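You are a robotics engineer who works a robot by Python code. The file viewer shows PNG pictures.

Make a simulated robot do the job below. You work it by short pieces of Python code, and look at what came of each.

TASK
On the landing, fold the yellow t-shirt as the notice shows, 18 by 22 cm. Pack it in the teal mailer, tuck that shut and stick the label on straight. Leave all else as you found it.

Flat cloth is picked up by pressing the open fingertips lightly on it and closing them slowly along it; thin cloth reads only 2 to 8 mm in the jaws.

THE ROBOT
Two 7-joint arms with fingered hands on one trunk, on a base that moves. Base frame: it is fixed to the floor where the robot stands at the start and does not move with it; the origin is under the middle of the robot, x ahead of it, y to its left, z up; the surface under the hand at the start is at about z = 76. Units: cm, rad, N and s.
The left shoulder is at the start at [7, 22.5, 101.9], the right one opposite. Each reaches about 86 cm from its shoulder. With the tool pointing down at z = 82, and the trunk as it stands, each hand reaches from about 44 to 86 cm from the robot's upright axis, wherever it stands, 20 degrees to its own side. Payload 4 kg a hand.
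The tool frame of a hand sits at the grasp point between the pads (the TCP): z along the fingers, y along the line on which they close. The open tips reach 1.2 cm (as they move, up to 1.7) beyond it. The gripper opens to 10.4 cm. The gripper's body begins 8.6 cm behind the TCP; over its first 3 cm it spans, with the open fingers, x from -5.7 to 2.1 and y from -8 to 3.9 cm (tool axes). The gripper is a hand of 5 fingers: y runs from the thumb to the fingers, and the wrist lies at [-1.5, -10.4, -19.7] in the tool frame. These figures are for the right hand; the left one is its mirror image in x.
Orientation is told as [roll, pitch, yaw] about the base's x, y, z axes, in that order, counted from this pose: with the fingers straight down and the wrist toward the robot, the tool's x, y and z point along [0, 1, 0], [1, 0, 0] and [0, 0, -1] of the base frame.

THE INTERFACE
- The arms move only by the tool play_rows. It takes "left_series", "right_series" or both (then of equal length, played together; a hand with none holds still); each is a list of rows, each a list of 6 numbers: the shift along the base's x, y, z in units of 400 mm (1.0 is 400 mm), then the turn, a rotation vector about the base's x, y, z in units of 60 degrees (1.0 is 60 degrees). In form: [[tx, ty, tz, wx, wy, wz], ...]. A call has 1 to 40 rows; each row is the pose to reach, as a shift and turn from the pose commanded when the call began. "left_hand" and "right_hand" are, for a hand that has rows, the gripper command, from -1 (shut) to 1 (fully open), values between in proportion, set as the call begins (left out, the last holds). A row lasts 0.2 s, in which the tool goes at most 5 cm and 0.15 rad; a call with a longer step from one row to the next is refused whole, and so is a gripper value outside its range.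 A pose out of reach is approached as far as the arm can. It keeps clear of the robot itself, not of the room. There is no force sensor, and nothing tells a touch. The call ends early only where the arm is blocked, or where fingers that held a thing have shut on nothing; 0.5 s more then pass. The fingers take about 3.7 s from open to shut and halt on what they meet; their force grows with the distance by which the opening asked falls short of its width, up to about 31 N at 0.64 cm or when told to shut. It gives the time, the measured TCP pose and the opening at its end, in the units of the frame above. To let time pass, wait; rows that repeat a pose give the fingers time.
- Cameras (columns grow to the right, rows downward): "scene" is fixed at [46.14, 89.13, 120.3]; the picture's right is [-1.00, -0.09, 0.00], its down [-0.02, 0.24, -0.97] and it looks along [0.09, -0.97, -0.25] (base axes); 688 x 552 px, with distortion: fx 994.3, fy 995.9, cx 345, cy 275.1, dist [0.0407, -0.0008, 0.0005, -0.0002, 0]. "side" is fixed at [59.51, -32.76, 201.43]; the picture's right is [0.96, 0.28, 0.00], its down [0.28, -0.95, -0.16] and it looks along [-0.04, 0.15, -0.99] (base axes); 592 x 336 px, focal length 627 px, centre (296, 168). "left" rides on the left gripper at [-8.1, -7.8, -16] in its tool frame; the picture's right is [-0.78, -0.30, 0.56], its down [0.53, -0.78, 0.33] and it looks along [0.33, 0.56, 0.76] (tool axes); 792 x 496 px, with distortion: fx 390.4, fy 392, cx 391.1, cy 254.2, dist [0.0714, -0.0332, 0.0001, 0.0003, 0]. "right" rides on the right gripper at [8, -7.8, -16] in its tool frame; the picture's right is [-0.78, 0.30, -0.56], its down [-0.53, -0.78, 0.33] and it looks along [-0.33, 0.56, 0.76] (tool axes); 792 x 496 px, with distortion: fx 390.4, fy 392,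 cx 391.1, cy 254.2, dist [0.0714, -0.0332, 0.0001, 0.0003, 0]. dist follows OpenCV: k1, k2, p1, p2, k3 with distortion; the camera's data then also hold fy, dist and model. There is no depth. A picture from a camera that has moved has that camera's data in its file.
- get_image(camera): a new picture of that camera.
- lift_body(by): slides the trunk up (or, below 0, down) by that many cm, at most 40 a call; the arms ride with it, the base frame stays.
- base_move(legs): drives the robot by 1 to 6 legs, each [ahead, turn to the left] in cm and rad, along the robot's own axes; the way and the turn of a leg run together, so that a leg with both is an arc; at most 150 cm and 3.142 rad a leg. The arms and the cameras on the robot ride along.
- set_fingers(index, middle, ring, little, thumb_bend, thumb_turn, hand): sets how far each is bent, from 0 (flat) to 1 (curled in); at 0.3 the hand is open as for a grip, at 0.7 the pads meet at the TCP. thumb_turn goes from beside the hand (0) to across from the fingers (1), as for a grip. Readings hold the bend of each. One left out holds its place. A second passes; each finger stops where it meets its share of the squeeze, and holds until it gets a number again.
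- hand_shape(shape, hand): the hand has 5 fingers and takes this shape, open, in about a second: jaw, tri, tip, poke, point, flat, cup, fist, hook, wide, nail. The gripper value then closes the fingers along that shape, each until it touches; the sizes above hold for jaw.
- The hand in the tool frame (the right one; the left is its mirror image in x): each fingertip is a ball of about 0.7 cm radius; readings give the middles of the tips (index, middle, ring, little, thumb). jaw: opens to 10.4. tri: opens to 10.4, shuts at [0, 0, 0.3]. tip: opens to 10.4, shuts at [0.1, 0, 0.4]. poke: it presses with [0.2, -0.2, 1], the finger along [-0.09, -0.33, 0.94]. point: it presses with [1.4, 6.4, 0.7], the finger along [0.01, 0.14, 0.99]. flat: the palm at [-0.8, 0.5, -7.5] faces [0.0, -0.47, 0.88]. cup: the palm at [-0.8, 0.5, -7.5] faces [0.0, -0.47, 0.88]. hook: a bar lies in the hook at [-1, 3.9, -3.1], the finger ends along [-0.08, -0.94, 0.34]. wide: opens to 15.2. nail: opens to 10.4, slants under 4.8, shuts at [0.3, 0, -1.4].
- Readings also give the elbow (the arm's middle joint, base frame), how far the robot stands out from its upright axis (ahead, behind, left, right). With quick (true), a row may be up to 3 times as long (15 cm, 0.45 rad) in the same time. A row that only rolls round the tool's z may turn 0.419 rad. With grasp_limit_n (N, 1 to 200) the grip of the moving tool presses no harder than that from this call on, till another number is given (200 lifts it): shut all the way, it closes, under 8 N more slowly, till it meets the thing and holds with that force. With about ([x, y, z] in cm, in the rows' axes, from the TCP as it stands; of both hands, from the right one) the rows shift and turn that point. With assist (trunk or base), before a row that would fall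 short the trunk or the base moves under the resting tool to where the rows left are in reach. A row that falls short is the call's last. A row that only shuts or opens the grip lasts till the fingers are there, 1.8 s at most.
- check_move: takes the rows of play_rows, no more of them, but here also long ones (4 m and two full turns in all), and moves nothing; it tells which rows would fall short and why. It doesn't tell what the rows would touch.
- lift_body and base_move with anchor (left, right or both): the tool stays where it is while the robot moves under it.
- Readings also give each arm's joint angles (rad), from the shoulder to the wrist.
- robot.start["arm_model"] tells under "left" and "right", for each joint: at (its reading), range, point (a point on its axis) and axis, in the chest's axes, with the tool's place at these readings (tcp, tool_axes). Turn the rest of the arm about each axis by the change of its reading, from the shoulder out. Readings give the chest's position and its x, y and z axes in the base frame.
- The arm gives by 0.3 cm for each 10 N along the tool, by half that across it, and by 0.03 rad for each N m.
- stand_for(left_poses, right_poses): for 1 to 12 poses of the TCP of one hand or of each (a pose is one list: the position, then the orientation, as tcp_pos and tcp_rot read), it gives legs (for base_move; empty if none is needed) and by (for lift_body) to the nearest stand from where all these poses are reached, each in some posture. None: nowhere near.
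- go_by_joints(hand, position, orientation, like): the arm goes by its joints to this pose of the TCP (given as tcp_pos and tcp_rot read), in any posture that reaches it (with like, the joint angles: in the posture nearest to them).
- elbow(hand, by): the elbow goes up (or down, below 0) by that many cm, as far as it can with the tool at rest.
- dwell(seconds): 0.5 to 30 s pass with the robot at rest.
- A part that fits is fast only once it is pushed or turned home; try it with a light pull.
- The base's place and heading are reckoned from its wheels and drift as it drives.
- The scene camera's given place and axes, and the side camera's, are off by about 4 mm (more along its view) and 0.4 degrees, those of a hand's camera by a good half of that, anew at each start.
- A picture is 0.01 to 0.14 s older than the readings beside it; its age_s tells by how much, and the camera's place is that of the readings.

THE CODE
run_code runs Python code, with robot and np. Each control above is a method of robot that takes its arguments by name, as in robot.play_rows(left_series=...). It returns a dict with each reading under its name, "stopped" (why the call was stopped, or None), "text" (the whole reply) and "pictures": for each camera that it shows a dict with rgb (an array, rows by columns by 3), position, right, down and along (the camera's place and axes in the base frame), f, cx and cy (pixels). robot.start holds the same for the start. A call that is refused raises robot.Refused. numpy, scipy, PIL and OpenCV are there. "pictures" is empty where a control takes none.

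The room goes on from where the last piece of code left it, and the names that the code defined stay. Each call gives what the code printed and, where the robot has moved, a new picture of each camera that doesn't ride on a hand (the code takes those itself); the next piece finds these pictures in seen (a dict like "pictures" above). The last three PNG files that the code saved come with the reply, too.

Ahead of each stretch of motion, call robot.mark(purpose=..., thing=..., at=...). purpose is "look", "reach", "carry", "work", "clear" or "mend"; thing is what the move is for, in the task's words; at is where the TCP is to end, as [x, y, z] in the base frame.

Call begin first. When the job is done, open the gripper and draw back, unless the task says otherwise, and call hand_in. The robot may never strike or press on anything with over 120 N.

Request:
begin()

```text
The code runs in /workdir/runs/start0.
clock: 0.0
left_tcp_pos: [57.2, 6.26, 92.36]
left_tcp_rot: [0.0, 0.0, 0.0]
left_gripper_width: 10.38
left_shape: jaw
left_bend: [0.3, 0.3, 0.3, 0.3, 0.3, 0.97]
left_fingertips: [[-0.6, 5.75, 0.26], [1.06, 5.84, 0.47], [2.81, 6.0, 0.0], [4.33, 5.62, -1.91], [-0.12, -5.8, 0.3]]
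left_joint angles: [1.524, 0.456, -1.194, 1.772, 0.974, -1.709, 1.155]
left_elbow: [37.5, 35.3, 101.2]
right_tcp_pos: [47.49, -38.71, 85.24]
right_tcp_rot: [0.002, -0.002, 0.0]
right_gripper_width: 10.38
right_shape: jaw
right_bend: [0.3, 0.3, 0.3, 0.3, 0.3, 0.97]
right_fingertips: [[0.57, 5.74, 0.29], [-0.98, 5.85, 0.36], [-2.77, 5.85, -0.01], [-4.3, 5.75, -1.9], [0.07, -5.83, 0.18]]
right_joint angles: [0.335, 1.391, -0.124, 2.114, 1.185, -1.293, 0.581]
right_elbow: [10.9, -54.9, 96.7]
trunk travel left (down, up): [-51.4, 42.6]
robot x, y, heading: [0.07, 0.2, 0.001]
stands out: [65.0, 27.0, 42.0, 62.0]
chest position: [0.02, -0.01, 101.87]
chest axes: [[1.0, 0.0, -0.0002], [0.0, 1.0, 0.0001], [0.0002, -0.0001, 1.0]]
at 0 s; pictures: scene, side
```

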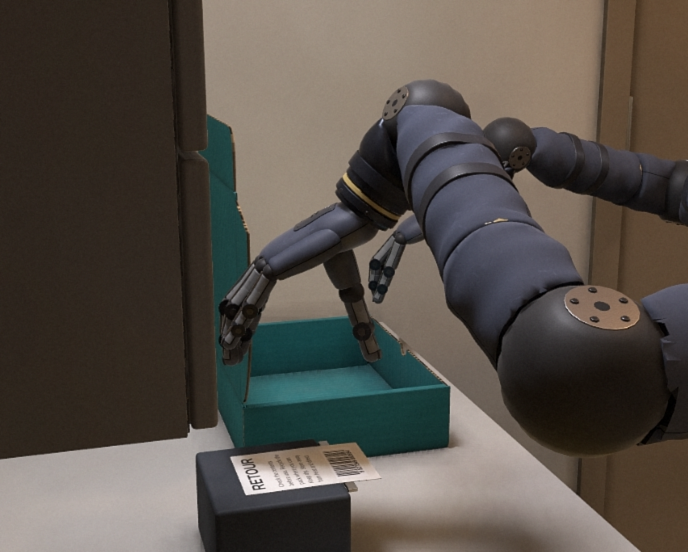

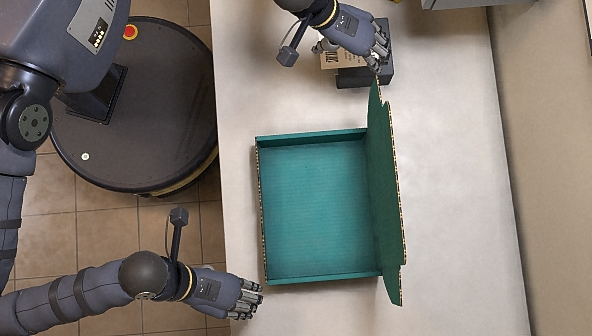

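```python
from PIL import Image
import cv2, json
print(robot.start.keys())
print(robot.start['arm_model'])
def snap(cam, name=None, scale=1):
    r = robot.get_image(camera=cam)
    p = r['pictures'][cam]
    im = Image.fromarray(p['rgb'])
    if scale!=1: im = im.resize((int(im.width*scale), int(im.height*scale)), Image.LANCZOS)
    if name: im.save(name)
    return p
pl = snap('left','l.png',1.5); pr = snap('right','r.png',1.5); ps=snap('side','s.png',2.5)
for p in (pl,pr,ps):
    print({k:v for k,v in p.items() if k!='rgb'})
```

```text
dict_keys(['stopped', 'text', 'clock', 'left_tcp_pos', 'left_tcp_rot', 'left_gripper_width', 'left_shape', 'left_bend', 'left_fingertips', 'left_joint angles', 'left_elbow', 'right_tcp_pos', 'right_tcp_rot', 'right_gripper_width', 'right_shape', 'right_bend', 'right_fingertips', 'right_joint angles', 'right_elbow', 'trunk travel left (down, up)', 'robot x, y, heading', 'stands out', 'chest position', 'chest axes', 'pictures', 'arm_model'])
{'left': {'at': [1.52385, 0.45483, -1.19328, 1.77186, 0.97337, -1.70868, 1.15523], 'range': [[-1.15192, 2.96706], [-0.40143, 2.56563], [-2.56563, 2.56563], [0.03491, 2.51327], [-2.86234, 2.86234], [-2.00713, 2.00713], [-3.00197, 3.00197]], 'point': [[6.98, 15.51, 0.01], [6.98, 22.51, 0.0], [15.87, 26.86, -0.41], [37.45, 35.34, -0.68], [41.73, 26.88, 2.85], [46.73, 7.78, 10.24], [50.04, 7.78, 5.85]], 'axis': [[0.0, -1.0, 0.0001], [0.0467, 0.0001, 0.9989], [-0.8974, -0.4393, 0.042], [0.1183, -0.3312, -0.9361], [-0.2373, 0.906, -0.3505], [-0.7307, -0.4043, -0.5502], [-0.6015, -0.0002, 0.7989]], 'slides': [False, False, False, False, False, False, False], 'tcp': [57.17, 6.28, -9.49], 'tool_axes': [[-0.0006, 1.0, -0.0002], [1.0, 0.0006, -0.0004], [-0.0004, -0.0002, -1.0]]}, 'right': {'at': [0.3351, 1.39085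, -0.12392, 2.11342, 1.1856, -1.29416, 0.58032], 'range': [[-1.15192, 2.96706], [-0.40143, 2.56563], [-2.56563, 2.56563], [0.03491, 2.51327], [-2.86234, 2.86234], [-2.00713, 2.00713], [-3.00197, 3.00197]], 'point': [[6.98, -15.49, 0.01], [6.98, -22.49, 0.01], [7.57, -32.23, -1.66], [10.88, -54.91, -5.14], [19.99, -51.34, -2.55], [36.99, -40.23, 3.11], [40.3, -40.22, -1.27]], 'axis': [[0.0, -1.0, 0.0001], [-0.9443, 0.0, -0.3291], [0.0589, -0.9839, -0.1689], [-0.2045, -0.1775, 0.9626], [0.8063, 0.5271, 0.2685], [0.4375, -0.8369, 0.329], [0.6032, 0.0018, -0.7976]], 'slides': [False, False, False, False, False, False, False], 'tcp': [47.46, -38.69, -16.59], 'tool_axes': [[-0.0002, 1.0, 0.0021], [1.0, 0.0002, 0.0017], [0.0017, 0.0021, -1.0]]}}
{'position': array([ 49.39,  -1.84, 108.33]), 'right': array([-0.2942, -0.7771, -0.5564]), 'down': array([-0.7781,  0.5328, -0.3327]), 'along': array([ 0.555 ,  0.3351, -0.7614]), 'f': 390.4, 'cx': 391.1, 'cy': 254.2, 'fy': 392.0, 'dist': array([ 0.0714, -0.0332,  0.0001,  0.0003,  0.    ]), 'model': 'radial', 'age_s': 0.048}
{'position': array([ 39.7 , -30.62, 101.27]), 'right': array([ 0.2964, -0.7765,  0.5561]), 'down': array([-0.775 , -0.5357, -0.335 ]), 'along': array([ 0.558 , -0.3317, -0.7606]), 'f': 390.4, 'cx': 391.1, 'cy': 254.2, 'fy': 392.0, 'dist': array([ 0.0714, -0.0332,  0.0001,  0.0003,  0.    ]), 'model': 'radial', 'age_s': 0.047}
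{'position': array([ 59.51, -32.76, 201.43]), 'right': array([0.9597, 0.2809, 0.    ]), 'down': array([ 0.2773, -0.9474, -0.1598]), 'along': array([-0.0449,  0.1534, -0.9872]), 'f': 627.0, 'cx': 296.0, 'cy': 168.0, 'age_s': 0.033}
at 0 s; pictures: l.png, r.png, s.png
```

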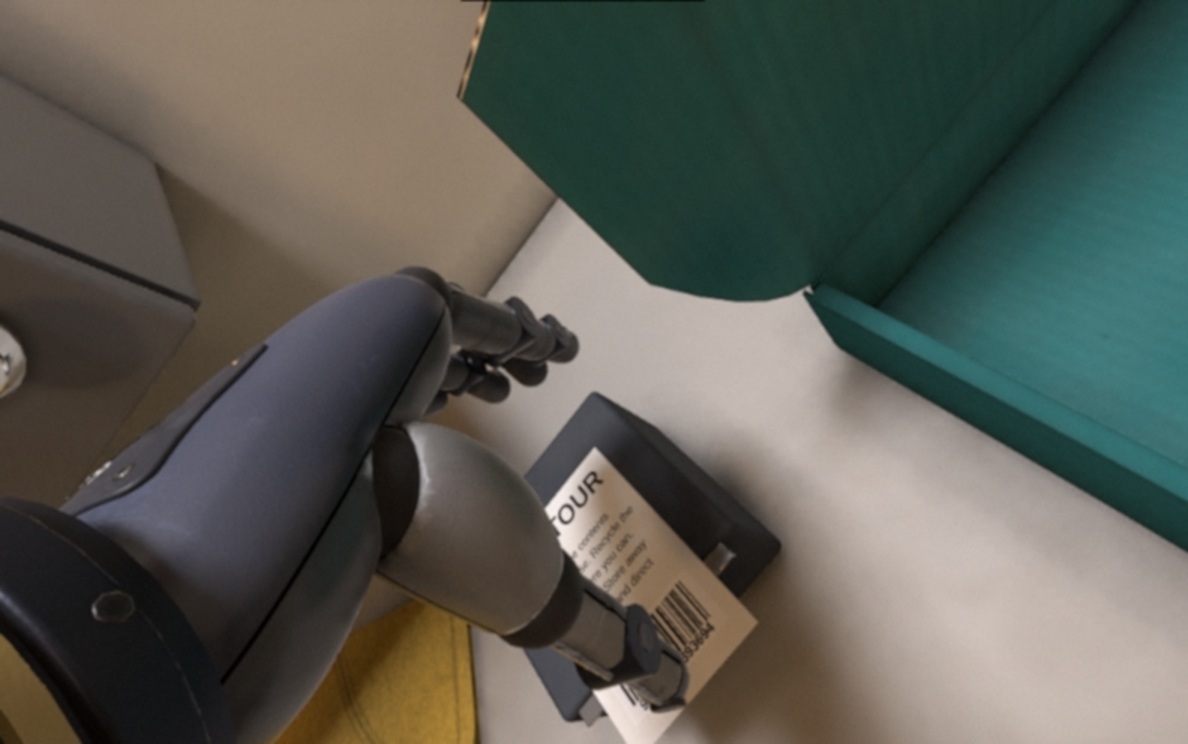

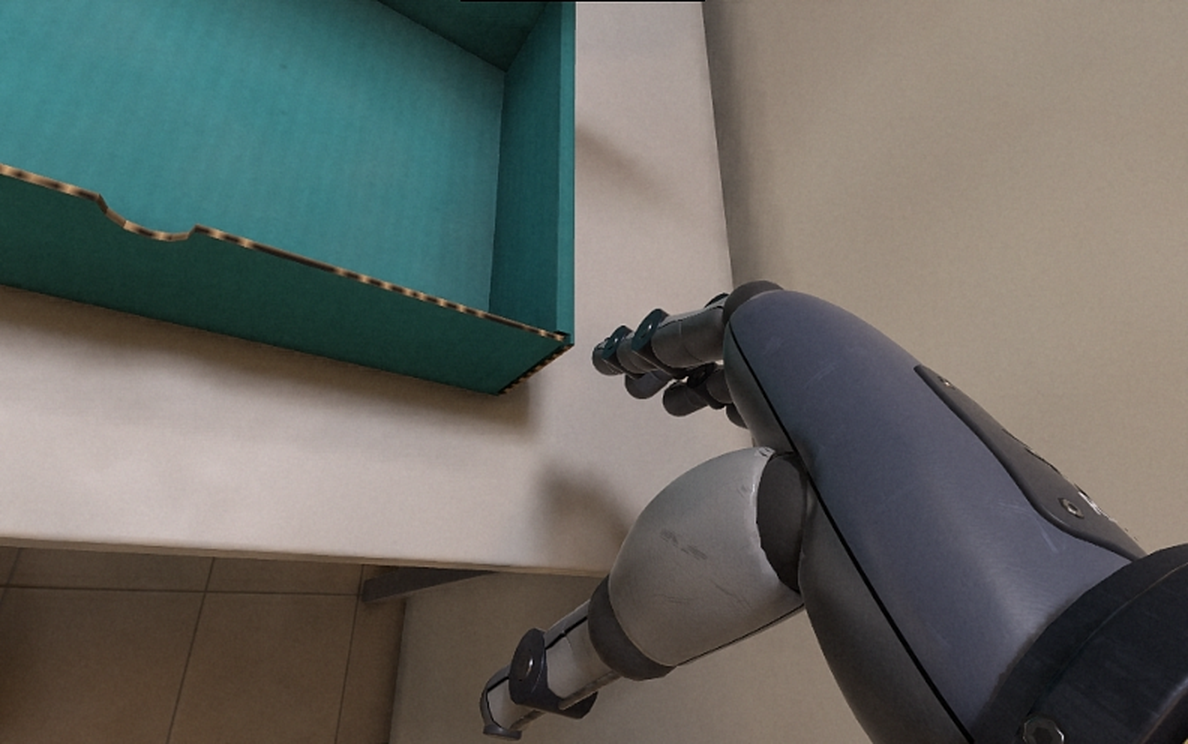

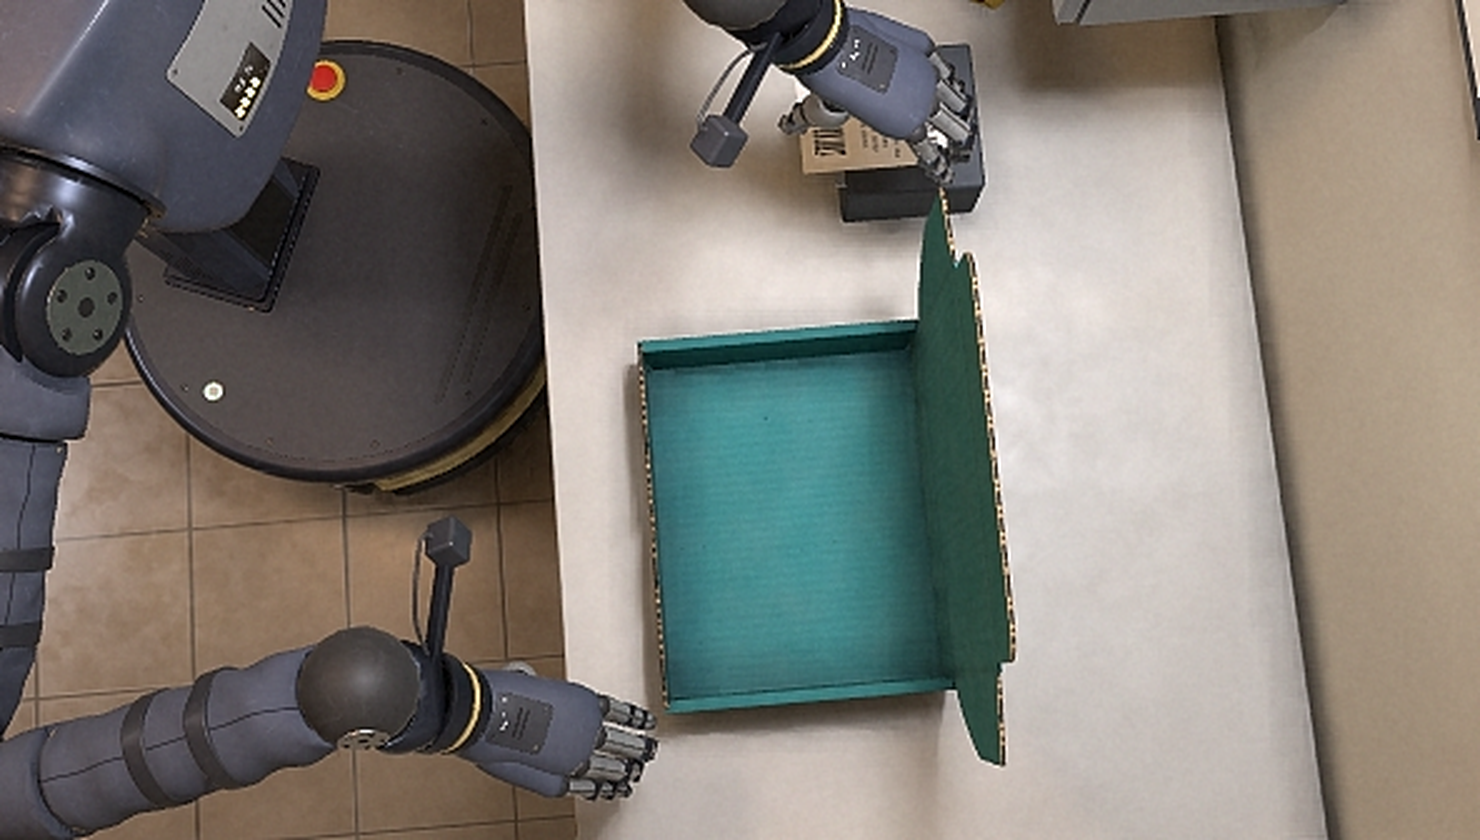

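```python
from scipy.spatial.transform import Rotation as Rot
def K_of(p):
    return np.array([[p['f'],0,p['cx']],[0,p.get('fy',p['f']),p['cy']],[0,0,1.]])
def D_of(p):
    return np.array(p.get('dist',np.zeros(5)),float)
def R_of(p):
    return np.array([p['right'],p['down'],p['along']],float)
def ray(p,uv):
    uv=np.array(uv,float).reshape(-1,1,2)
    n=cv2.undistortPoints(uv,K_of(p),D_of(p)).reshape(-1,2)
    d=np.c_[n,np.ones(len(n))]@R_of(p)
    return d/np.linalg.norm(d,axis=1,keepdims=True)
def onz(p,uv,z):
    d=ray(p,uv); o=np.array(p['position'],float)
    t=(z-o[2])/d[:,2]
    return np.squeeze(o+d*t[:,None])
def proj(p,X):
    X=np.array(X,float).reshape(-1,3)
    c=(X-np.array(p['position']))@R_of(p).T
    n=c[:,:2]/c[:,2:3]
    k1,k2,p1,p2,k3=D_of(p)
    r2=(n**2).sum(1); x,y=n[:,0],n[:,1]
    rad=1+k1*r2+k2*r2**2+k3*r2**3
    xd=x*rad+2*p1*x*y+p2*(r2+2*x*x); yd=y*rad+p1*(r2+2*y*y)+2*p2*x*y
    K=K_of(p)
    uv=np.c_[xd*K[0,0]+K[0,2],yd*K[1,1]+K[1,2]]
    bad=(c[:,2]<=0.1)|(r2>2.2)
    uv[bad]=-1e4
    return np.squeeze(uv)
def tri(obs):
    A=np.zeros((3,3));b=np.zeros(3);L=[]
    for p,uv in obs:
        d=ray(p,uv)[0];o=np.array(p['position'],float)
        M=np.eye(3)-np.outer(d,d);A+=M;b+=M@o;L.append((M,o))
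    X=np.linalg.solve(A,b)
    return X,[float(np.linalg.norm(M@(X-o))) for M,o in L]
pc=snap('scene','c.png',2)
print({k:v for k,v in pc.items() if k!='rgb'})
np.set_printoptions(precision=2,suppress=True,linewidth=160)
S=lambda u,v:(u/2.5-0.3,v/2.5-0.3)
H=lambda u,v:(u/1.5-0.17,v/1.5-0.17)
print('table edge',onz(ps,[S(525,0),S(578,839)],76))
print('wall',onz(ps,[S(1215,20),S(1325,839)],76))
print('edge R',onz(pr,[H(0,538),H(600,571)],76))
print('wall R',onz(pr,[H(703,0),H(730,280)],76))
print('box front right top',tri([(ps,S(665,712)),(pr,H(572,343))]))
print('box front left top',tri([(ps,S(640,343)),(pc,(449,386))]))
print('box back left top',tri([(ps,S(917,321)),(pc,(244,405)),(pl,H(808,292))]))
print('shirt corner',onz(pl,[H(420,600),H(470,622),H(478,740)],76))
```

```text
{'position': array([ 46.14,  89.13, 120.3 ]), 'right': array([-0.9957, -0.0922,  0.    ]), 'down': array([-0.0226,  0.2442, -0.9695]), 'along': array([ 0.0894, -0.9653, -0.2452]), 'f': 994.3, 'cx': 345.0, 'cy': 275.1, 'fy': 995.9, 'dist': array([ 0.0407, -0.0008,  0.0005, -0.0002,  0.    ]), 'model': 'radial', 'age_s': 0.043}
table edge [[ 26.11  16.26  76.  ]
 [ 50.92 -48.42  76.  ]]
wall [[ 82.65  30.94  76.  ]
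 [106.62 -32.11  76.  ]]
edge R [[ 41.03 -25.48  76.  ]
 [ 49.05 -45.99  76.  ]]
wall R [[103.08 -38.79  76.  ]
 [ 73.64 -49.67  76.  ]]
box front right top (array([ 54.76, -37.25,  82.53]), [0.2761513976301289, 0.2761513976301553])
box front left top (array([ 44.65, -10.72,  83.07]), [0.3163427633612214, 0.31634276336122813])
box back left top (array([64.88, -2.96, 83.19]), [0.16755213091216986, 0.09666892265287091, 0.17585769971415033])
shirt corner [[65.07 31.47 76.  ]
 [61.69 27.09 76.  ]
 [54.84 28.06 76.  ]]
at 0 s; pictures: c.png
```

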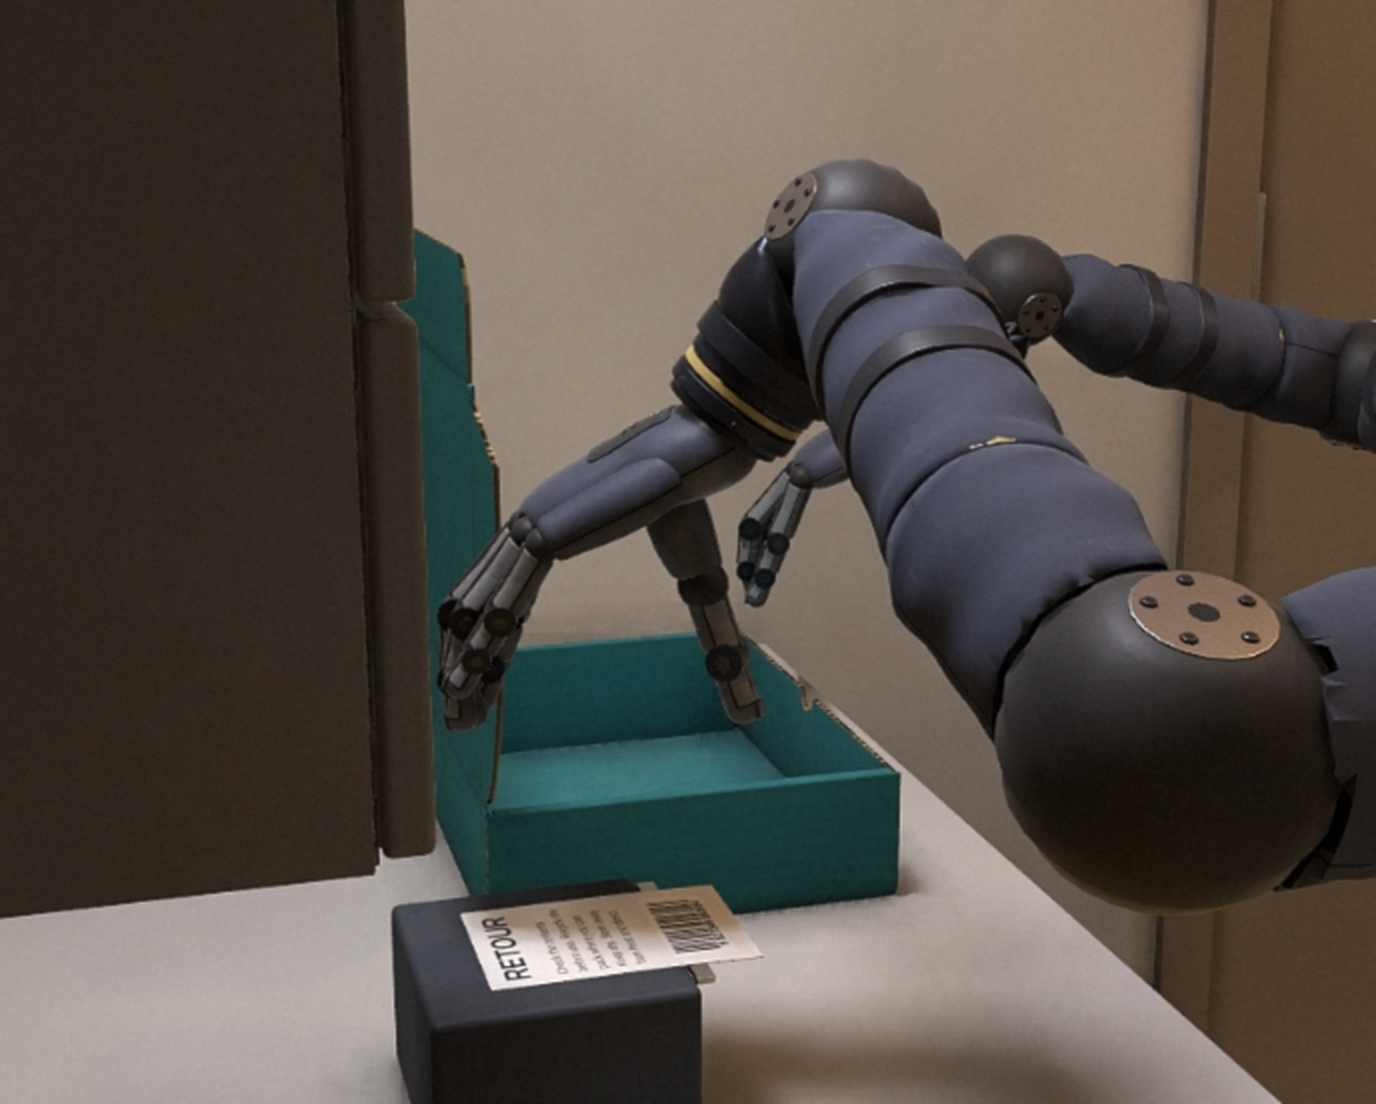

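```python
TH=np.radians(21.0)
EU=np.array([np.cos(TH),np.sin(TH),0]);EV=np.array([-np.sin(TH),np.cos(TH),0]);EZ=np.array([0,0,1.])
RT=np.array([EU,EV,EZ]).T   # table->base
def T(X): return np.array(X,float)@RT      # base->table
def B(X): return np.array(X,float)@RT.T    # table->base
def onplane(p,uv,axis,val):
    d=T(ray(p,uv)); o=T(p['position'])
    t=(val-o[axis])/d[:,axis]
    return np.squeeze(o+d*t[:,None])
C=lambda u,v:(u/2-0.25,v/2-0.25)
def tt(obs):
    X,e=tri(obs); return T(X),np.round(e,2)
print('letterbox corner',tt([(ps,S(1057,24)),(pl,H(198,305))]))
print('letterbox wall corner',onplane(pl,[H(157,163)],0,88.3), onplane(ps,[S(1345,3)],0,88.3))
print('scene letterbox', onplane(pc,[C(435,855),C(378,872),C(0,917)],2,100))
for z in (95,100,105,110): print(z,onplane(pc,[C(435,855),C(378,872)],2,z))
print('notice?',onplane(ps,[S(1458,0),S(1479,135)],0,88.3))
print('wall R',T(onz(pr,[H(703,0),H(730,280)],76)))
print('edges',T(onz(ps,[S(525,0),S(578,839),S(1215,20),S(1325,839)],76)))
print('disp',tt([(ps,S(981,183)),(pl,H(593,394)),(pc,C(393,907))]))
print('label',tt([(pl,H(596,447)),(pc,C(461,913))]),tt([(ps,S(803,172)),(pl,H(757,622)),(pc,C(712,886))]))
print('lid flap L top',tt([(ps,S(944,190)),(pl,H(459,96)),(pc,C(497,465))]))
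print('tuck L top',tt([(ps,S(968,254)),(pc,C(463,257))]))
print('cams',T(pc['position']),T(ps['position']))
print('tcp',T(robot.start['left_tcp_pos']),T(robot.start['right_tcp_pos']))
```

```text
letterbox corner (array([ 68.84, -10.19, 100.48]), array([0.06, 0.06]))
letterbox wall corner [88.3  -9.78 99.75] [ 88.3  -10.48 101.08]
scene letterbox [[ 68.36  18.54 100.  ]
 [ 69.91  19.23 100.  ]
 [ 78.95  19.39 100.  ]]
95 [[66.72  6.68 95.  ]
 [68.66  7.55 95.  ]]
100 [[ 68.36  18.54 100.  ]
 [ 69.91  19.23 100.  ]]
105 [[ 70.    30.4  105.  ]
 [ 71.17  30.92 105.  ]]
110 [[ 71.64  42.25 110.  ]
 [ 72.43  42.6  110.  ]]
notice? [[ 88.3  -16.92 115.83]
 [ 88.3  -25.05 115.7 ]]
wall R [[ 82.33 -73.15  76.  ]
 [ 50.95 -72.76  76.  ]]
edges [[ 30.21   5.82  76.  ]
 [ 30.18 -63.45  76.  ]
 [ 88.25  -0.73  76.  ]
 [ 88.03 -68.19  76.  ]]
disp (array([ 65.58, -15.52,  83.34]), array([0.11, 0.13, 0.05]))
label (array([ 62.88, -13.58,  83.63]), array([0.02, 0.02])) (array([ 51.65, -13.57,  83.54]), array([0.2 , 0.02, 0.21]))
lid flap L top (array([ 59.59, -21.33, 101.7 ]), array([0.27, 0.22, 0.21]))
tuck L top (array([ 59.48, -28.31, 110.55]), array([0.1, 0.1]))
cams [ 75.02  66.67 120.3 ] [ 43.82 -51.91 201.43]
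tcp [ 55.64 -14.65  92.36] [ 30.46 -53.16  85.24]
at 0 s; pictures: none, as the robot has not moved
```

```python
R0=np.array([[0,1,0],[1,0,0],[0,0,-1.]]).T
def Rb(rpy): return Rot.from_euler('xyz',rpy).as_matrix()@R0
def rpy_of(R): return Rot.from_matrix(R@R0.T).as_euler('xyz')
def Rt(roll=0,pitch=0,yaw=0):
    "tool orientation (base matrix) from degrees about the table axes"
    return RT@Rot.from_euler('xyz',[roll,pitch,yaw],degrees=True).as_matrix()@R0
last=dict(robot.start)
CMD={h:(np.array(last[h+'_tcp_pos'],float),Rb(last[h+'_tcp_rot'])) for h in('left','right')}
def meas(h): return np.array(last[h+'_tcp_pos'],float),Rb(last[h+'_tcp_rot'])
def sync(hs=('left','right')):
    for h in hs: CMD[h]=meas(h)
def upd(r):
    for k,v in r.items():
        if k!='pictures': last[k]=v
    return r
def show(r=None):
    r=r or last
    print('stopped:',r.get('stopped'),'clock',last['clock'],'base',last['robot x, y, heading'],'chest z',last['chest position'][2])
    for h in('left','right'):
        p,R=meas(h)
        e=Rot.from_matrix(RT.T@R@R0.T).as_euler('xyz',degrees=True)
        print(' ',h,'T',T(p),'rpy',np.round(e,1),'err',T(p-CMD[h][0]),'w',last[h+'_gripper_width'],'elbow',T(last[h+'_elbow']),'q',np.array(last[h+'_joint angles']))
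def row_of(h,p,R):
    p0,Rc=CMD[h]
    return list(np.r_[(p-p0)/40.,Rot.from_matrix(R@Rc.T).as_rotvec()/np.radians(60)])
def slerp(Ra,Rb_,t):
    return Rot.from_rotvec(Rot.from_matrix(Rb_@Ra.T).as_rotvec()*t).as_matrix()@Ra
def dense(start,wps,smooth=0):
    P=[start[0]];Rs=[start[1]]
    for p,R in wps:
        a,Ra=P[-1],Rs[-1]
        ang=np.linalg.norm(Rot.from_matrix(R@Ra.T).as_rotvec())
        n=max(1,int(np.ceil(max(np.linalg.norm(p-a)/0.2,ang/0.006))))
        for i in range(1,n+1):
            P.append(a+(p-a)*i/n);Rs.append(slerp(Ra,R,i/n))
    P=np.array(P)
    if smooth and len(P)>4:
        Q=P.copy();k=int(smooth/0.2)
        for i in range(len(P)):
            w=min(k,i,len(P)-1-i);Q[i]=P[i-w:i+w+1].mean(0)
        P=Q
    return P,Rs
def cost(P,Rs,v,w):
    d=np.linalg.norm(np.diff(P,axis=0),axis=1)/v
    a=np.array([np.linalg.norm(Rot.from_matrix(Rs[i+1]@Rs[i].T).as_rotvec()) for i in range(len(Rs)-1)])/w
    return np.r_[0,np.cumsum(np.maximum(np.maximum(d,a),1e-9))]
def sample(P,Rs,c,n):
    out=[]
    for i in range(1,n+1):
        s=c[-1]*i/n;j=min(max(np.searchsorted(c,s),1),len(c)-1);t=np.clip((s-c[j-1])/(c[j]-c[j-1]),0,1)
        out.append((P[j-1]+(P[j]-P[j-1])*t,slerp(Rs[j-1],Rs[j],t)))
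    return out
def plan(left=None,right=None,v=3.5,w=0.12,smooth=3,nmin=1):
    "waypoints: (table xyz, base R)"
    D={}
    for h,wp in(('left',left),('right',right)):
        if wp is not None:
            P,Rs=dense(CMD[h],[(B(p),R) for p,R in wp],smooth);D[h]=(P,Rs,cost(P,Rs,v,w))
    n=max(nmin,max(int(np.ceil(d[2][-1])) for d in D.values()))
    return {h:sample(*d,n) for h,d in D.items()}
def check(pl_):
    n=len(next(iter(pl_.values())));idx=list(range(n)) if n<=40 else [int(round(x)) for x in np.linspace(0,n-1,40)]
    r=robot.check_move(**{h+'_series':[row_of(h,*s[i]) for i in idx] for h,s in pl_.items()})
    print(n,'rows:',r['text']);return r
def play(pl_,**kw):
    n=len(next(iter(pl_.values())));i=0
    while i<n:
        j=min(n,i+40)
        r=upd(robot.play_rows(**{h+'_series':[row_of(h,*x) for x in s[i:j]] for h,s in pl_.items()},**kw))
        if r['stopped']:
            print('STOPPED',r['text']);sync(pl_.keys());return r
        for h,s in pl_.items(): CMD[h]=s[j-1]
        i=j
    return r
CAMO={'left':np.array([-8.1,-7.8,-16]),'right':np.array([8,-7.8,-16.])}
CAMR={'left':np.array([[-0.7771,-0.2942,0.5564],[0.5328,-0.7781,0.3327],[0.3351,0.555,0.7614]]),'right':np.array([[-0.7771,0.2942,-0.5564],[-0.5328,-0.7781,0.3327],[-0.3351,0.555,0.7614]])}
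def vcam(h,pt,R):
    A=CAMR[h]@R.T
    return dict(position=B(pt)+R@CAMO[h],right=A[0],down=A[1],along=A[2],f=390.4,fy=392.,cx=391.1,cy=254.2,dist=np.array([0.0714,-0.0332,0.0001,0.0003,0]))
Rr=Rt(0,-50,8);pr_=[62,-38,124]
c=vcam('right',pr_,Rr);print(T(c['position']),proj(c,B([[88.3,-15,116],[88.3,-45,116],[88.3,-15,145],[88.3,-45,145]])))
check(plan(right=[([35,-48,108],Rt(0,-20,-8)),(pr_,Rr)]))
for pt,R in (([45,30,112],Rt(0,10,30)),([42,35,114],Rt(0,10,25)),([45,20,112],Rt(0,10,45)),([42,45,114],Rt(0,10,20))):
    c=vcam('left',pt,R);print(pt,T(c['position']),proj(c,B([[32,3,76],[75,3,76],[75,60,76],[32,60,76]])).round().tolist())
    check(plan(left=[([48,-5,102],Rt(0,0,-10)),(pt,R)]))
```

```text
[ 43.78 -32.48 128.31] [[127.65 181.65]
 [367.95 333.9 ]
 [288.21 -66.76]
 [515.48 130.59]]
17 rows: every row is in reach
right fingertips at the last pose, as now bent (base frame): [[74.7, -10.8, 128.3], [75.6, -12.2, 128.3], [76.2, -13.9, 128.5], [75.5, -15.9, 129.6], [68.3, -15.0, 119.4]]
[45, 30, 112] [ 44.8   20.53 129.11] [[872.0, 513.0], [808.0, 58.0], [357.0, 157.0], [337.0, 412.0]]
15 rows: left hand would fall short: row 13, 14, 15 (row 13: joint 1, 6 at its end (1 is at the shoulder); short by 1.8 cm and 0.035 rad; another posture of the arm reaches the last pose; with assist the robot looks for a place from which the rows are in reach)
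left fingertips at the last pose, as now bent (base frame): [[35.3, 48.2, 110.7], [34.0, 49.3, 110.6], [32.8, 50.5, 111.0], [31.6, 51.5, 112.9], [27.6, 39.6, 112.8]]
[42, 35, 114] [ 40.98  25.59 131.11] [[936.0, 443.0], [818.0, 18.0], [373.0, 155.0], [376.0, 410.0]]
17 rows: left hand would fall short: row 13, 14, 15, 16, 17 (row 13: joint 1, 6 at its end (1 is at the shoulder); short by 0.9 cm and 0.017 rad; another posture of the arm reaches the last pose; with assist the robot looks for a place from which the rows are in reach)
left fingertips at the last pose, as now bent (base frame): [[31.0, 51.4, 112.7], [29.8, 52.6, 112.6], [28.7, 53.9, 113.0], [27.7, 55.0, 114.9], [22.6, 43.5, 114.8]]
[45, 20, 112] [ 47.26  10.81 129.11] [[681.0, 524.0], [779.0, 112.0], [356.0, 110.0], [289.0, 337.0]]
13 rows: left hand would fall short: row 13 (row 13: joint 1, 6 at its end (1 is at the shoulder); short by 2.8 cm and 0.105 rad; another posture of the arm reaches the last pose; with assist the robot looks for a place from which the rows are in reach)
left fingertips at the last pose, as now bent (base frame): [[37.7, 39.7, 110.7], [36.2, 40.5, 110.6], [34.7, 41.3, 111.0], [33.3, 42.0, 112.9], [32.4, 29.5, 112.8]]
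[42, 45, 114] [ 40.16  35.71 131.11] [[-10000.0, -10000.0], [886.0, -30.0], [409.0, 152.0], [443.0, 424.0]]
20 rows: left hand would fall short: row 14, 15, 16, 17, 18, 19, 20 (row 14: joint 1, 6 at its end (1 is at the shoulder); short by 2.2 cm and 0.017 rad; another posture of the arm reaches the last pose; with assist the robot looks for a place from which the rows are in reach)
left fingertips at the last pose, as now bent (base frame): [[27.7, 60.3, 112.7], [26.7, 61.7, 112.6], [25.7, 63.1, 113.0], [24.7, 64.2, 114.9], [18.7, 53.2, 114.8]]
at 0 s; pictures: scene, side
```

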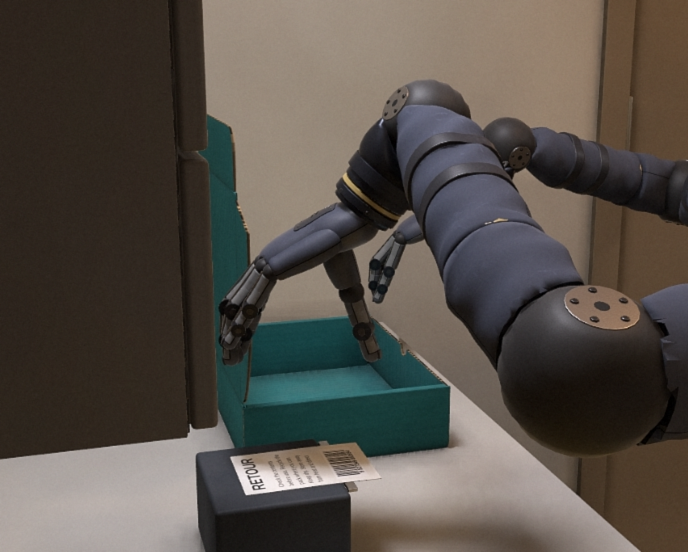

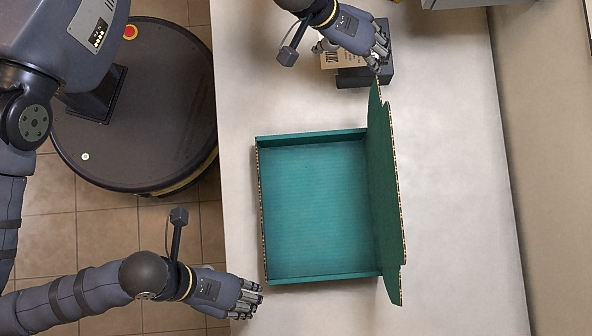

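```python
robot.mark(purpose='look',thing='the notice and the yellow t-shirt',at=[57.2,6.3,110.4])
upd(robot.lift_body(by=18)); sync(); show()
Rr=Rt(0,-60,12);pr_=[62,-38,127]
c=vcam('right',pr_,Rr);print(T(c['position']),proj(c,B([[88.3,-15,116],[88.3,-45,116],[88.3,-15,145],[88.3,-45,145]])))
check(plan(right=[([42,-45,118],Rt(0,-30,-5)),(pr_,Rr)]))
for pt,R in (([45,20,112],Rt(0,10,45)),([45,24,112],Rt(0,5,40)),([42,20,112],Rt(0,0,42))):
    c=vcam('left',pt,R);print(pt,T(c['position']),proj(c,B([[32,3,76],[75,3,76],[75,60,76],[32,60,76]])).round().tolist())
    check(plan(left=[([48,-3,111],Rt(0,0,-5)),(pt,R)]))
```

```text
stopped: None clock 3.0 base [0.07, 0.2, 0.001] chest z 119.76
  left T [ 55.65 -14.69 110.27] rpy [  0.    0.1 -21. ] err [0. 0. 0.] w 10.38 elbow [ 47.66  19.52 119.2 ] q [ 1.53  0.45 -1.2   1.77  0.98 -1.71  1.16]
  right T [ 30.47 -53.14 103.13] rpy [  0.1   0.  -21. ] err [0. 0. 0.] w 10.38 elbow [ -9.5  -55.16 114.7 ] q [ 0.34  1.39 -0.13  2.11  1.19 -1.29  0.58]
[ 42.97 -33.87 128.25] [[100.24 260.19]
 [348.94 402.79]
 [261.49  37.04]
 [478.43 192.49]]
13 rows: every row is in reach
right fingertips at the last pose, as now bent (base frame): [[73.8, -11.0, 132.0], [74.8, -12.4, 132.0], [75.5, -14.0, 132.2], [74.8, -16.2, 133.0], [69.2, -14.8, 121.9]]
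[45, 20, 112] [ 47.26  10.81 129.11] [[681.0, 524.0], [779.0, 112.0], [356.0, 110.0], [289.0, 337.0]]
12 rows: every row is in reach
left fingertips at the last pose, as now bent (base frame): [[37.7, 39.8, 110.8], [36.1, 40.5, 110.7], [34.6, 41.4, 111.1], [33.3, 42.0, 113.0], [32.4, 29.5, 112.9]]
[45, 24, 112] [ 45.32  13.7  128.62] [[783.0, 582.0], [822.0, 121.0], [376.0, 149.0], [314.0, 382.0]]
12 rows: every row is in reach
left fingertips at the last pose, as now bent (base frame): [[36.7, 43.3, 111.3], [35.2, 44.2, 111.2], [33.8, 45.2, 111.6], [32.4, 45.8, 113.5], [30.5, 33.4, 112.4]]
[42, 20, 112] [ 41.62   8.76 128.  ] [[752.0, 575.0], [808.0, 127.0], [388.0, 151.0], [314.0, 367.0]]
11 rows: left hand would fall short: row 10, 11 (row 10: joint 4 at its end (1 is at the shoulder); short by 1.3 cm and 0.035 rad; the last pose is in reach with the trunk moved by -5.0 cm; with assist the robot looks for a place from which the rows are in reach)
left fingertips at the last pose, as now bent (base frame): [[35.2, 38.7, 111.8], [33.7, 39.5, 111.7], [32.2, 40.4, 112.1], [30.8, 40.8, 114.0], [29.3, 28.5, 111.9]]
at 3 s; pictures: scene, side
```

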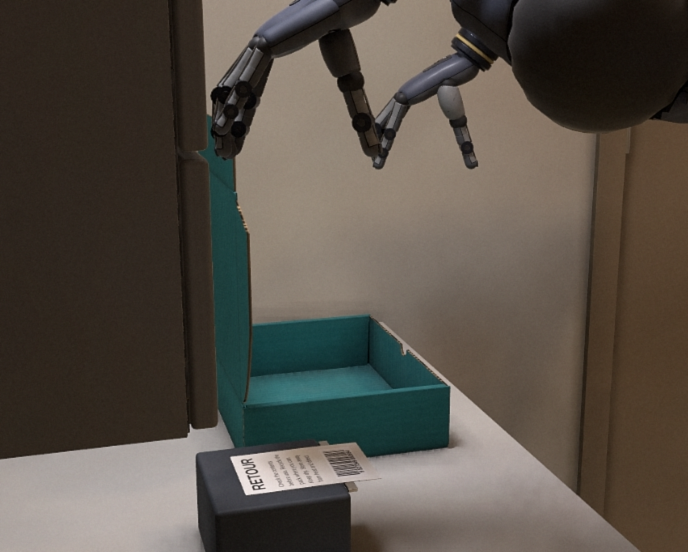

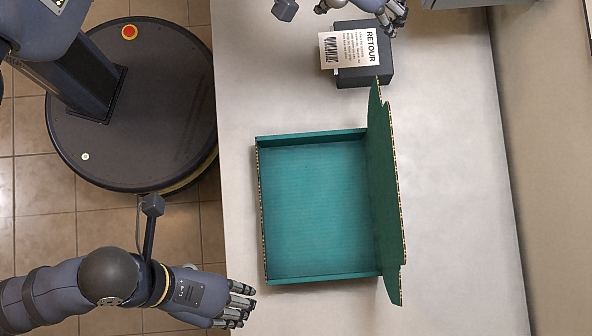

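```python
ps0=snap('side');pc0=snap('scene')
robot.mark(purpose='look',thing='the notice and the yellow t-shirt',at=B([62,-38,127]).tolist())
pl_=plan(right=[([42,-45,119],Rt(0,-30,-5)),([62,-38,127],Rt(0,-60,16))],left=[([49,-3,111],Rt(0,0,-5)),([45,20,112],Rt(0,10,45))],smooth=8)
play(pl_);show()
pl1=snap('left','l.png',1.8); pr1=snap('right','r.png',1.8)
```

```text
stopped: None clock 6.1 base [0.07, 0.2, 0.001] chest z 119.86
  left T [ 45.02  20.01 112.01] rpy [-0.2 10.1 44.9] err [0.02 0.01 0.01] w 10.38 elbow [ 32.03  45.76 126.5 ] q [ 2.44  1.34 -1.96  2.37  1.61 -2.01  2.05]
  right T [ 62.01 -38.01 127.11] rpy [  0.1 -60.   15.6] err [ 0.01 -0.01  0.11] w 10.38 elbow [ 17.49 -47.63 107.7 ] q [ 1.08  0.52 -0.45  1.55  1.14 -0.64 -0.14]
at 6 s; pictures: scene, side, l.png, r.png
```

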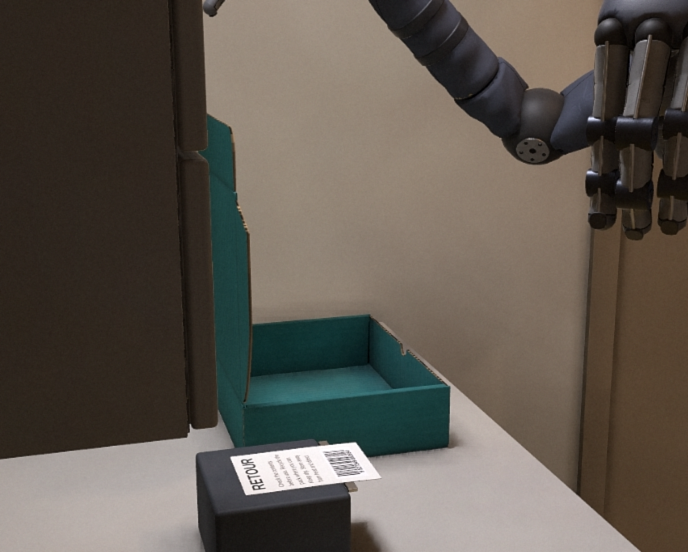

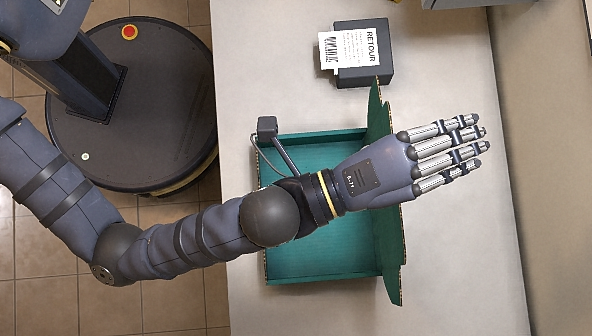

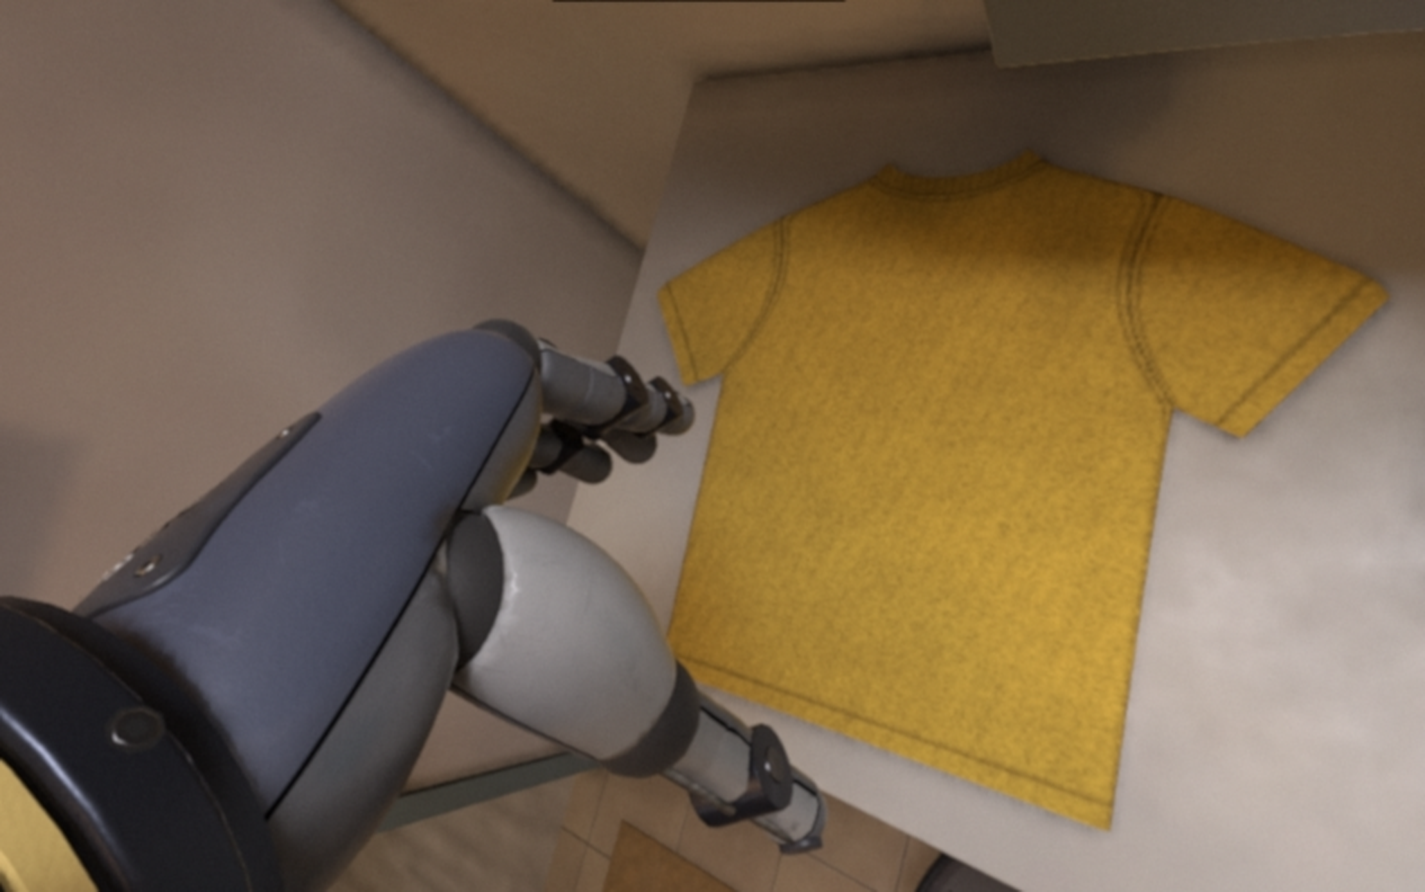

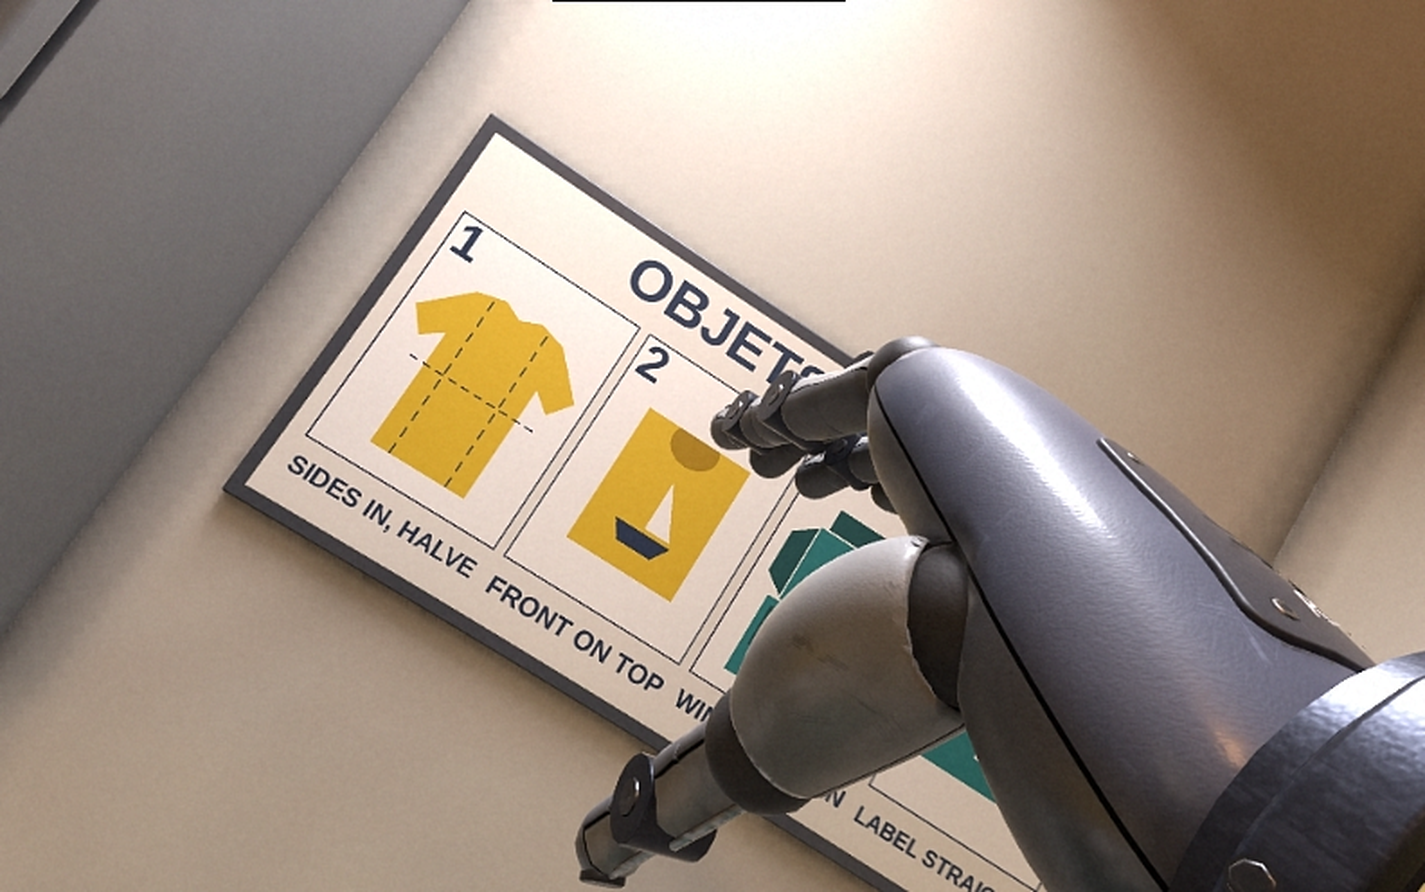

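```python
def ortho(p,z=76.3,ur=(25,90),vr=(-10,70),s=14,grid=5,name=None):
    "top view: up = +u, left = +v"
    us=np.arange(ur[1],ur[0],-1/s);vs=np.arange(vr[1],vr[0],-1/s)
    U,V=np.meshgrid(us,vs,indexing='ij')
    uv=proj(p,B(np.c_[U.ravel(),V.ravel(),np.full(U.size,z)])).reshape(*U.shape,2).astype(np.float32)
    im=cv2.remap(p['rgb'],uv[...,0],uv[...,1],cv2.INTER_CUBIC)
    raw=im.copy()
    if grid:
        ov=im.copy()
        for u in np.arange(np.ceil(ur[0]/grid)*grid,ur[1],grid):
            y=int(round((ur[1]-u)*s));cv2.line(ov,(0,y),(im.shape[1],y),(255,255,255),1);cv2.putText(im,'%g'%u,(2,y-2),0,0.45,(255,0,0),1);cv2.putText(ov,'%g'%u,(2,y-2),0,0.45,(255,0,0),1)
        for v in np.arange(np.ceil(vr[0]/grid)*grid,vr[1],grid):
            x=int(round((vr[1]-v)*s));cv2.line(ov,(x,0),(x,im.shape[0]),(255,255,255),1);cv2.putText(im,'%g'%v,(x+2,12),0,0.45,(255,0,0),1);cv2.putText(ov,'%g'%v,(x+2,12),0,0.45,(255,0,0),1)
        im=cv2.addWeighted(im,0.7,ov,0.3,0)
    if name: Image.fromarray(im).save(name)
    return raw
def wallview(p,u=87.5,zr=(110,145),vr=(-75,-10),s=18,name=None):
    zs=np.arange(zr[1],zr[0],-1/s);vs=np.arange(vr[1],vr[0],-1/s)
    Z,V=np.meshgrid(zs,vs,indexing='ij')
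    uv=proj(p,B(np.c_[np.full(Z.size,u),V.ravel(),Z.ravel()])).reshape(*Z.shape,2).astype(np.float32)
    im=cv2.remap(p['rgb'],uv[...,0],uv[...,1],cv2.INTER_CUBIC)
    if name: Image.fromarray(im).save(name)
    return im
ortho(pl1,name='o.png');wallview(pr1,name='w.png')
G=lambda u,v:((u+.5)/1.8-.5,(v+.5)/1.8-.5)
pts=dict(hemR=(1110,829),pitR=(1173,407),cuffRlo=(1242,437),cuffRhi=(1389,294),shR=(1165,194),neckR=(1035,151),neckL=(890,164),shL=(785,217),cuffLhi=(657,291),cuffLlo=(686,385),pitL=(722,373),sideL=(667,635),hem=(700,683),neckmid=(960,178))
for k,v in pts.items(): print(k,onplane(pl1,[G(*v)],2,76.3))
print('table',onplane(pl1,[G(697,80),G(570,520),G(985,48),G(830,805),G(1015,890)],2,76))
print('letterbox',onplane(pl1,[G(997,68),G(1424,33)],2,100.3))
```

```text
hemR [35.18  9.12 76.3 ]
pitR [61.1  11.04 76.3 ]
cuffRlo [59.84  7.33 76.3 ]
cuffRhi [69.29  2.44 76.3 ]
shR [75.32 14.5  76.3 ]
neckR [78.7  23.31 76.3 ]
neckL [77.98 34.16 76.3 ]
shL [73.25 42.46 76.3 ]
cuffLhi [65.4 54.1 76.3]
cuffLlo [56.88 47.73 76.3 ]
pitL [58.54 44.31 76.3 ]
sideL [35.26 42.36 76.3 ]
hem [32.73 38.06 76.3 ]
neckmid [76.69 28.18 76.3 ]
table [[87.33 56.92 76.  ]
 [41.76 56.73 76.  ]
 [87.59 29.2  76.  ]
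 [28.68 25.44 76.  ]
 [29.32 13.13 76.  ]]
letterbox [[ 68.12  20.07 100.3 ]
 [ 68.07   6.87 100.3 ]]
at 6 s; pictures: o.png, w.png
```

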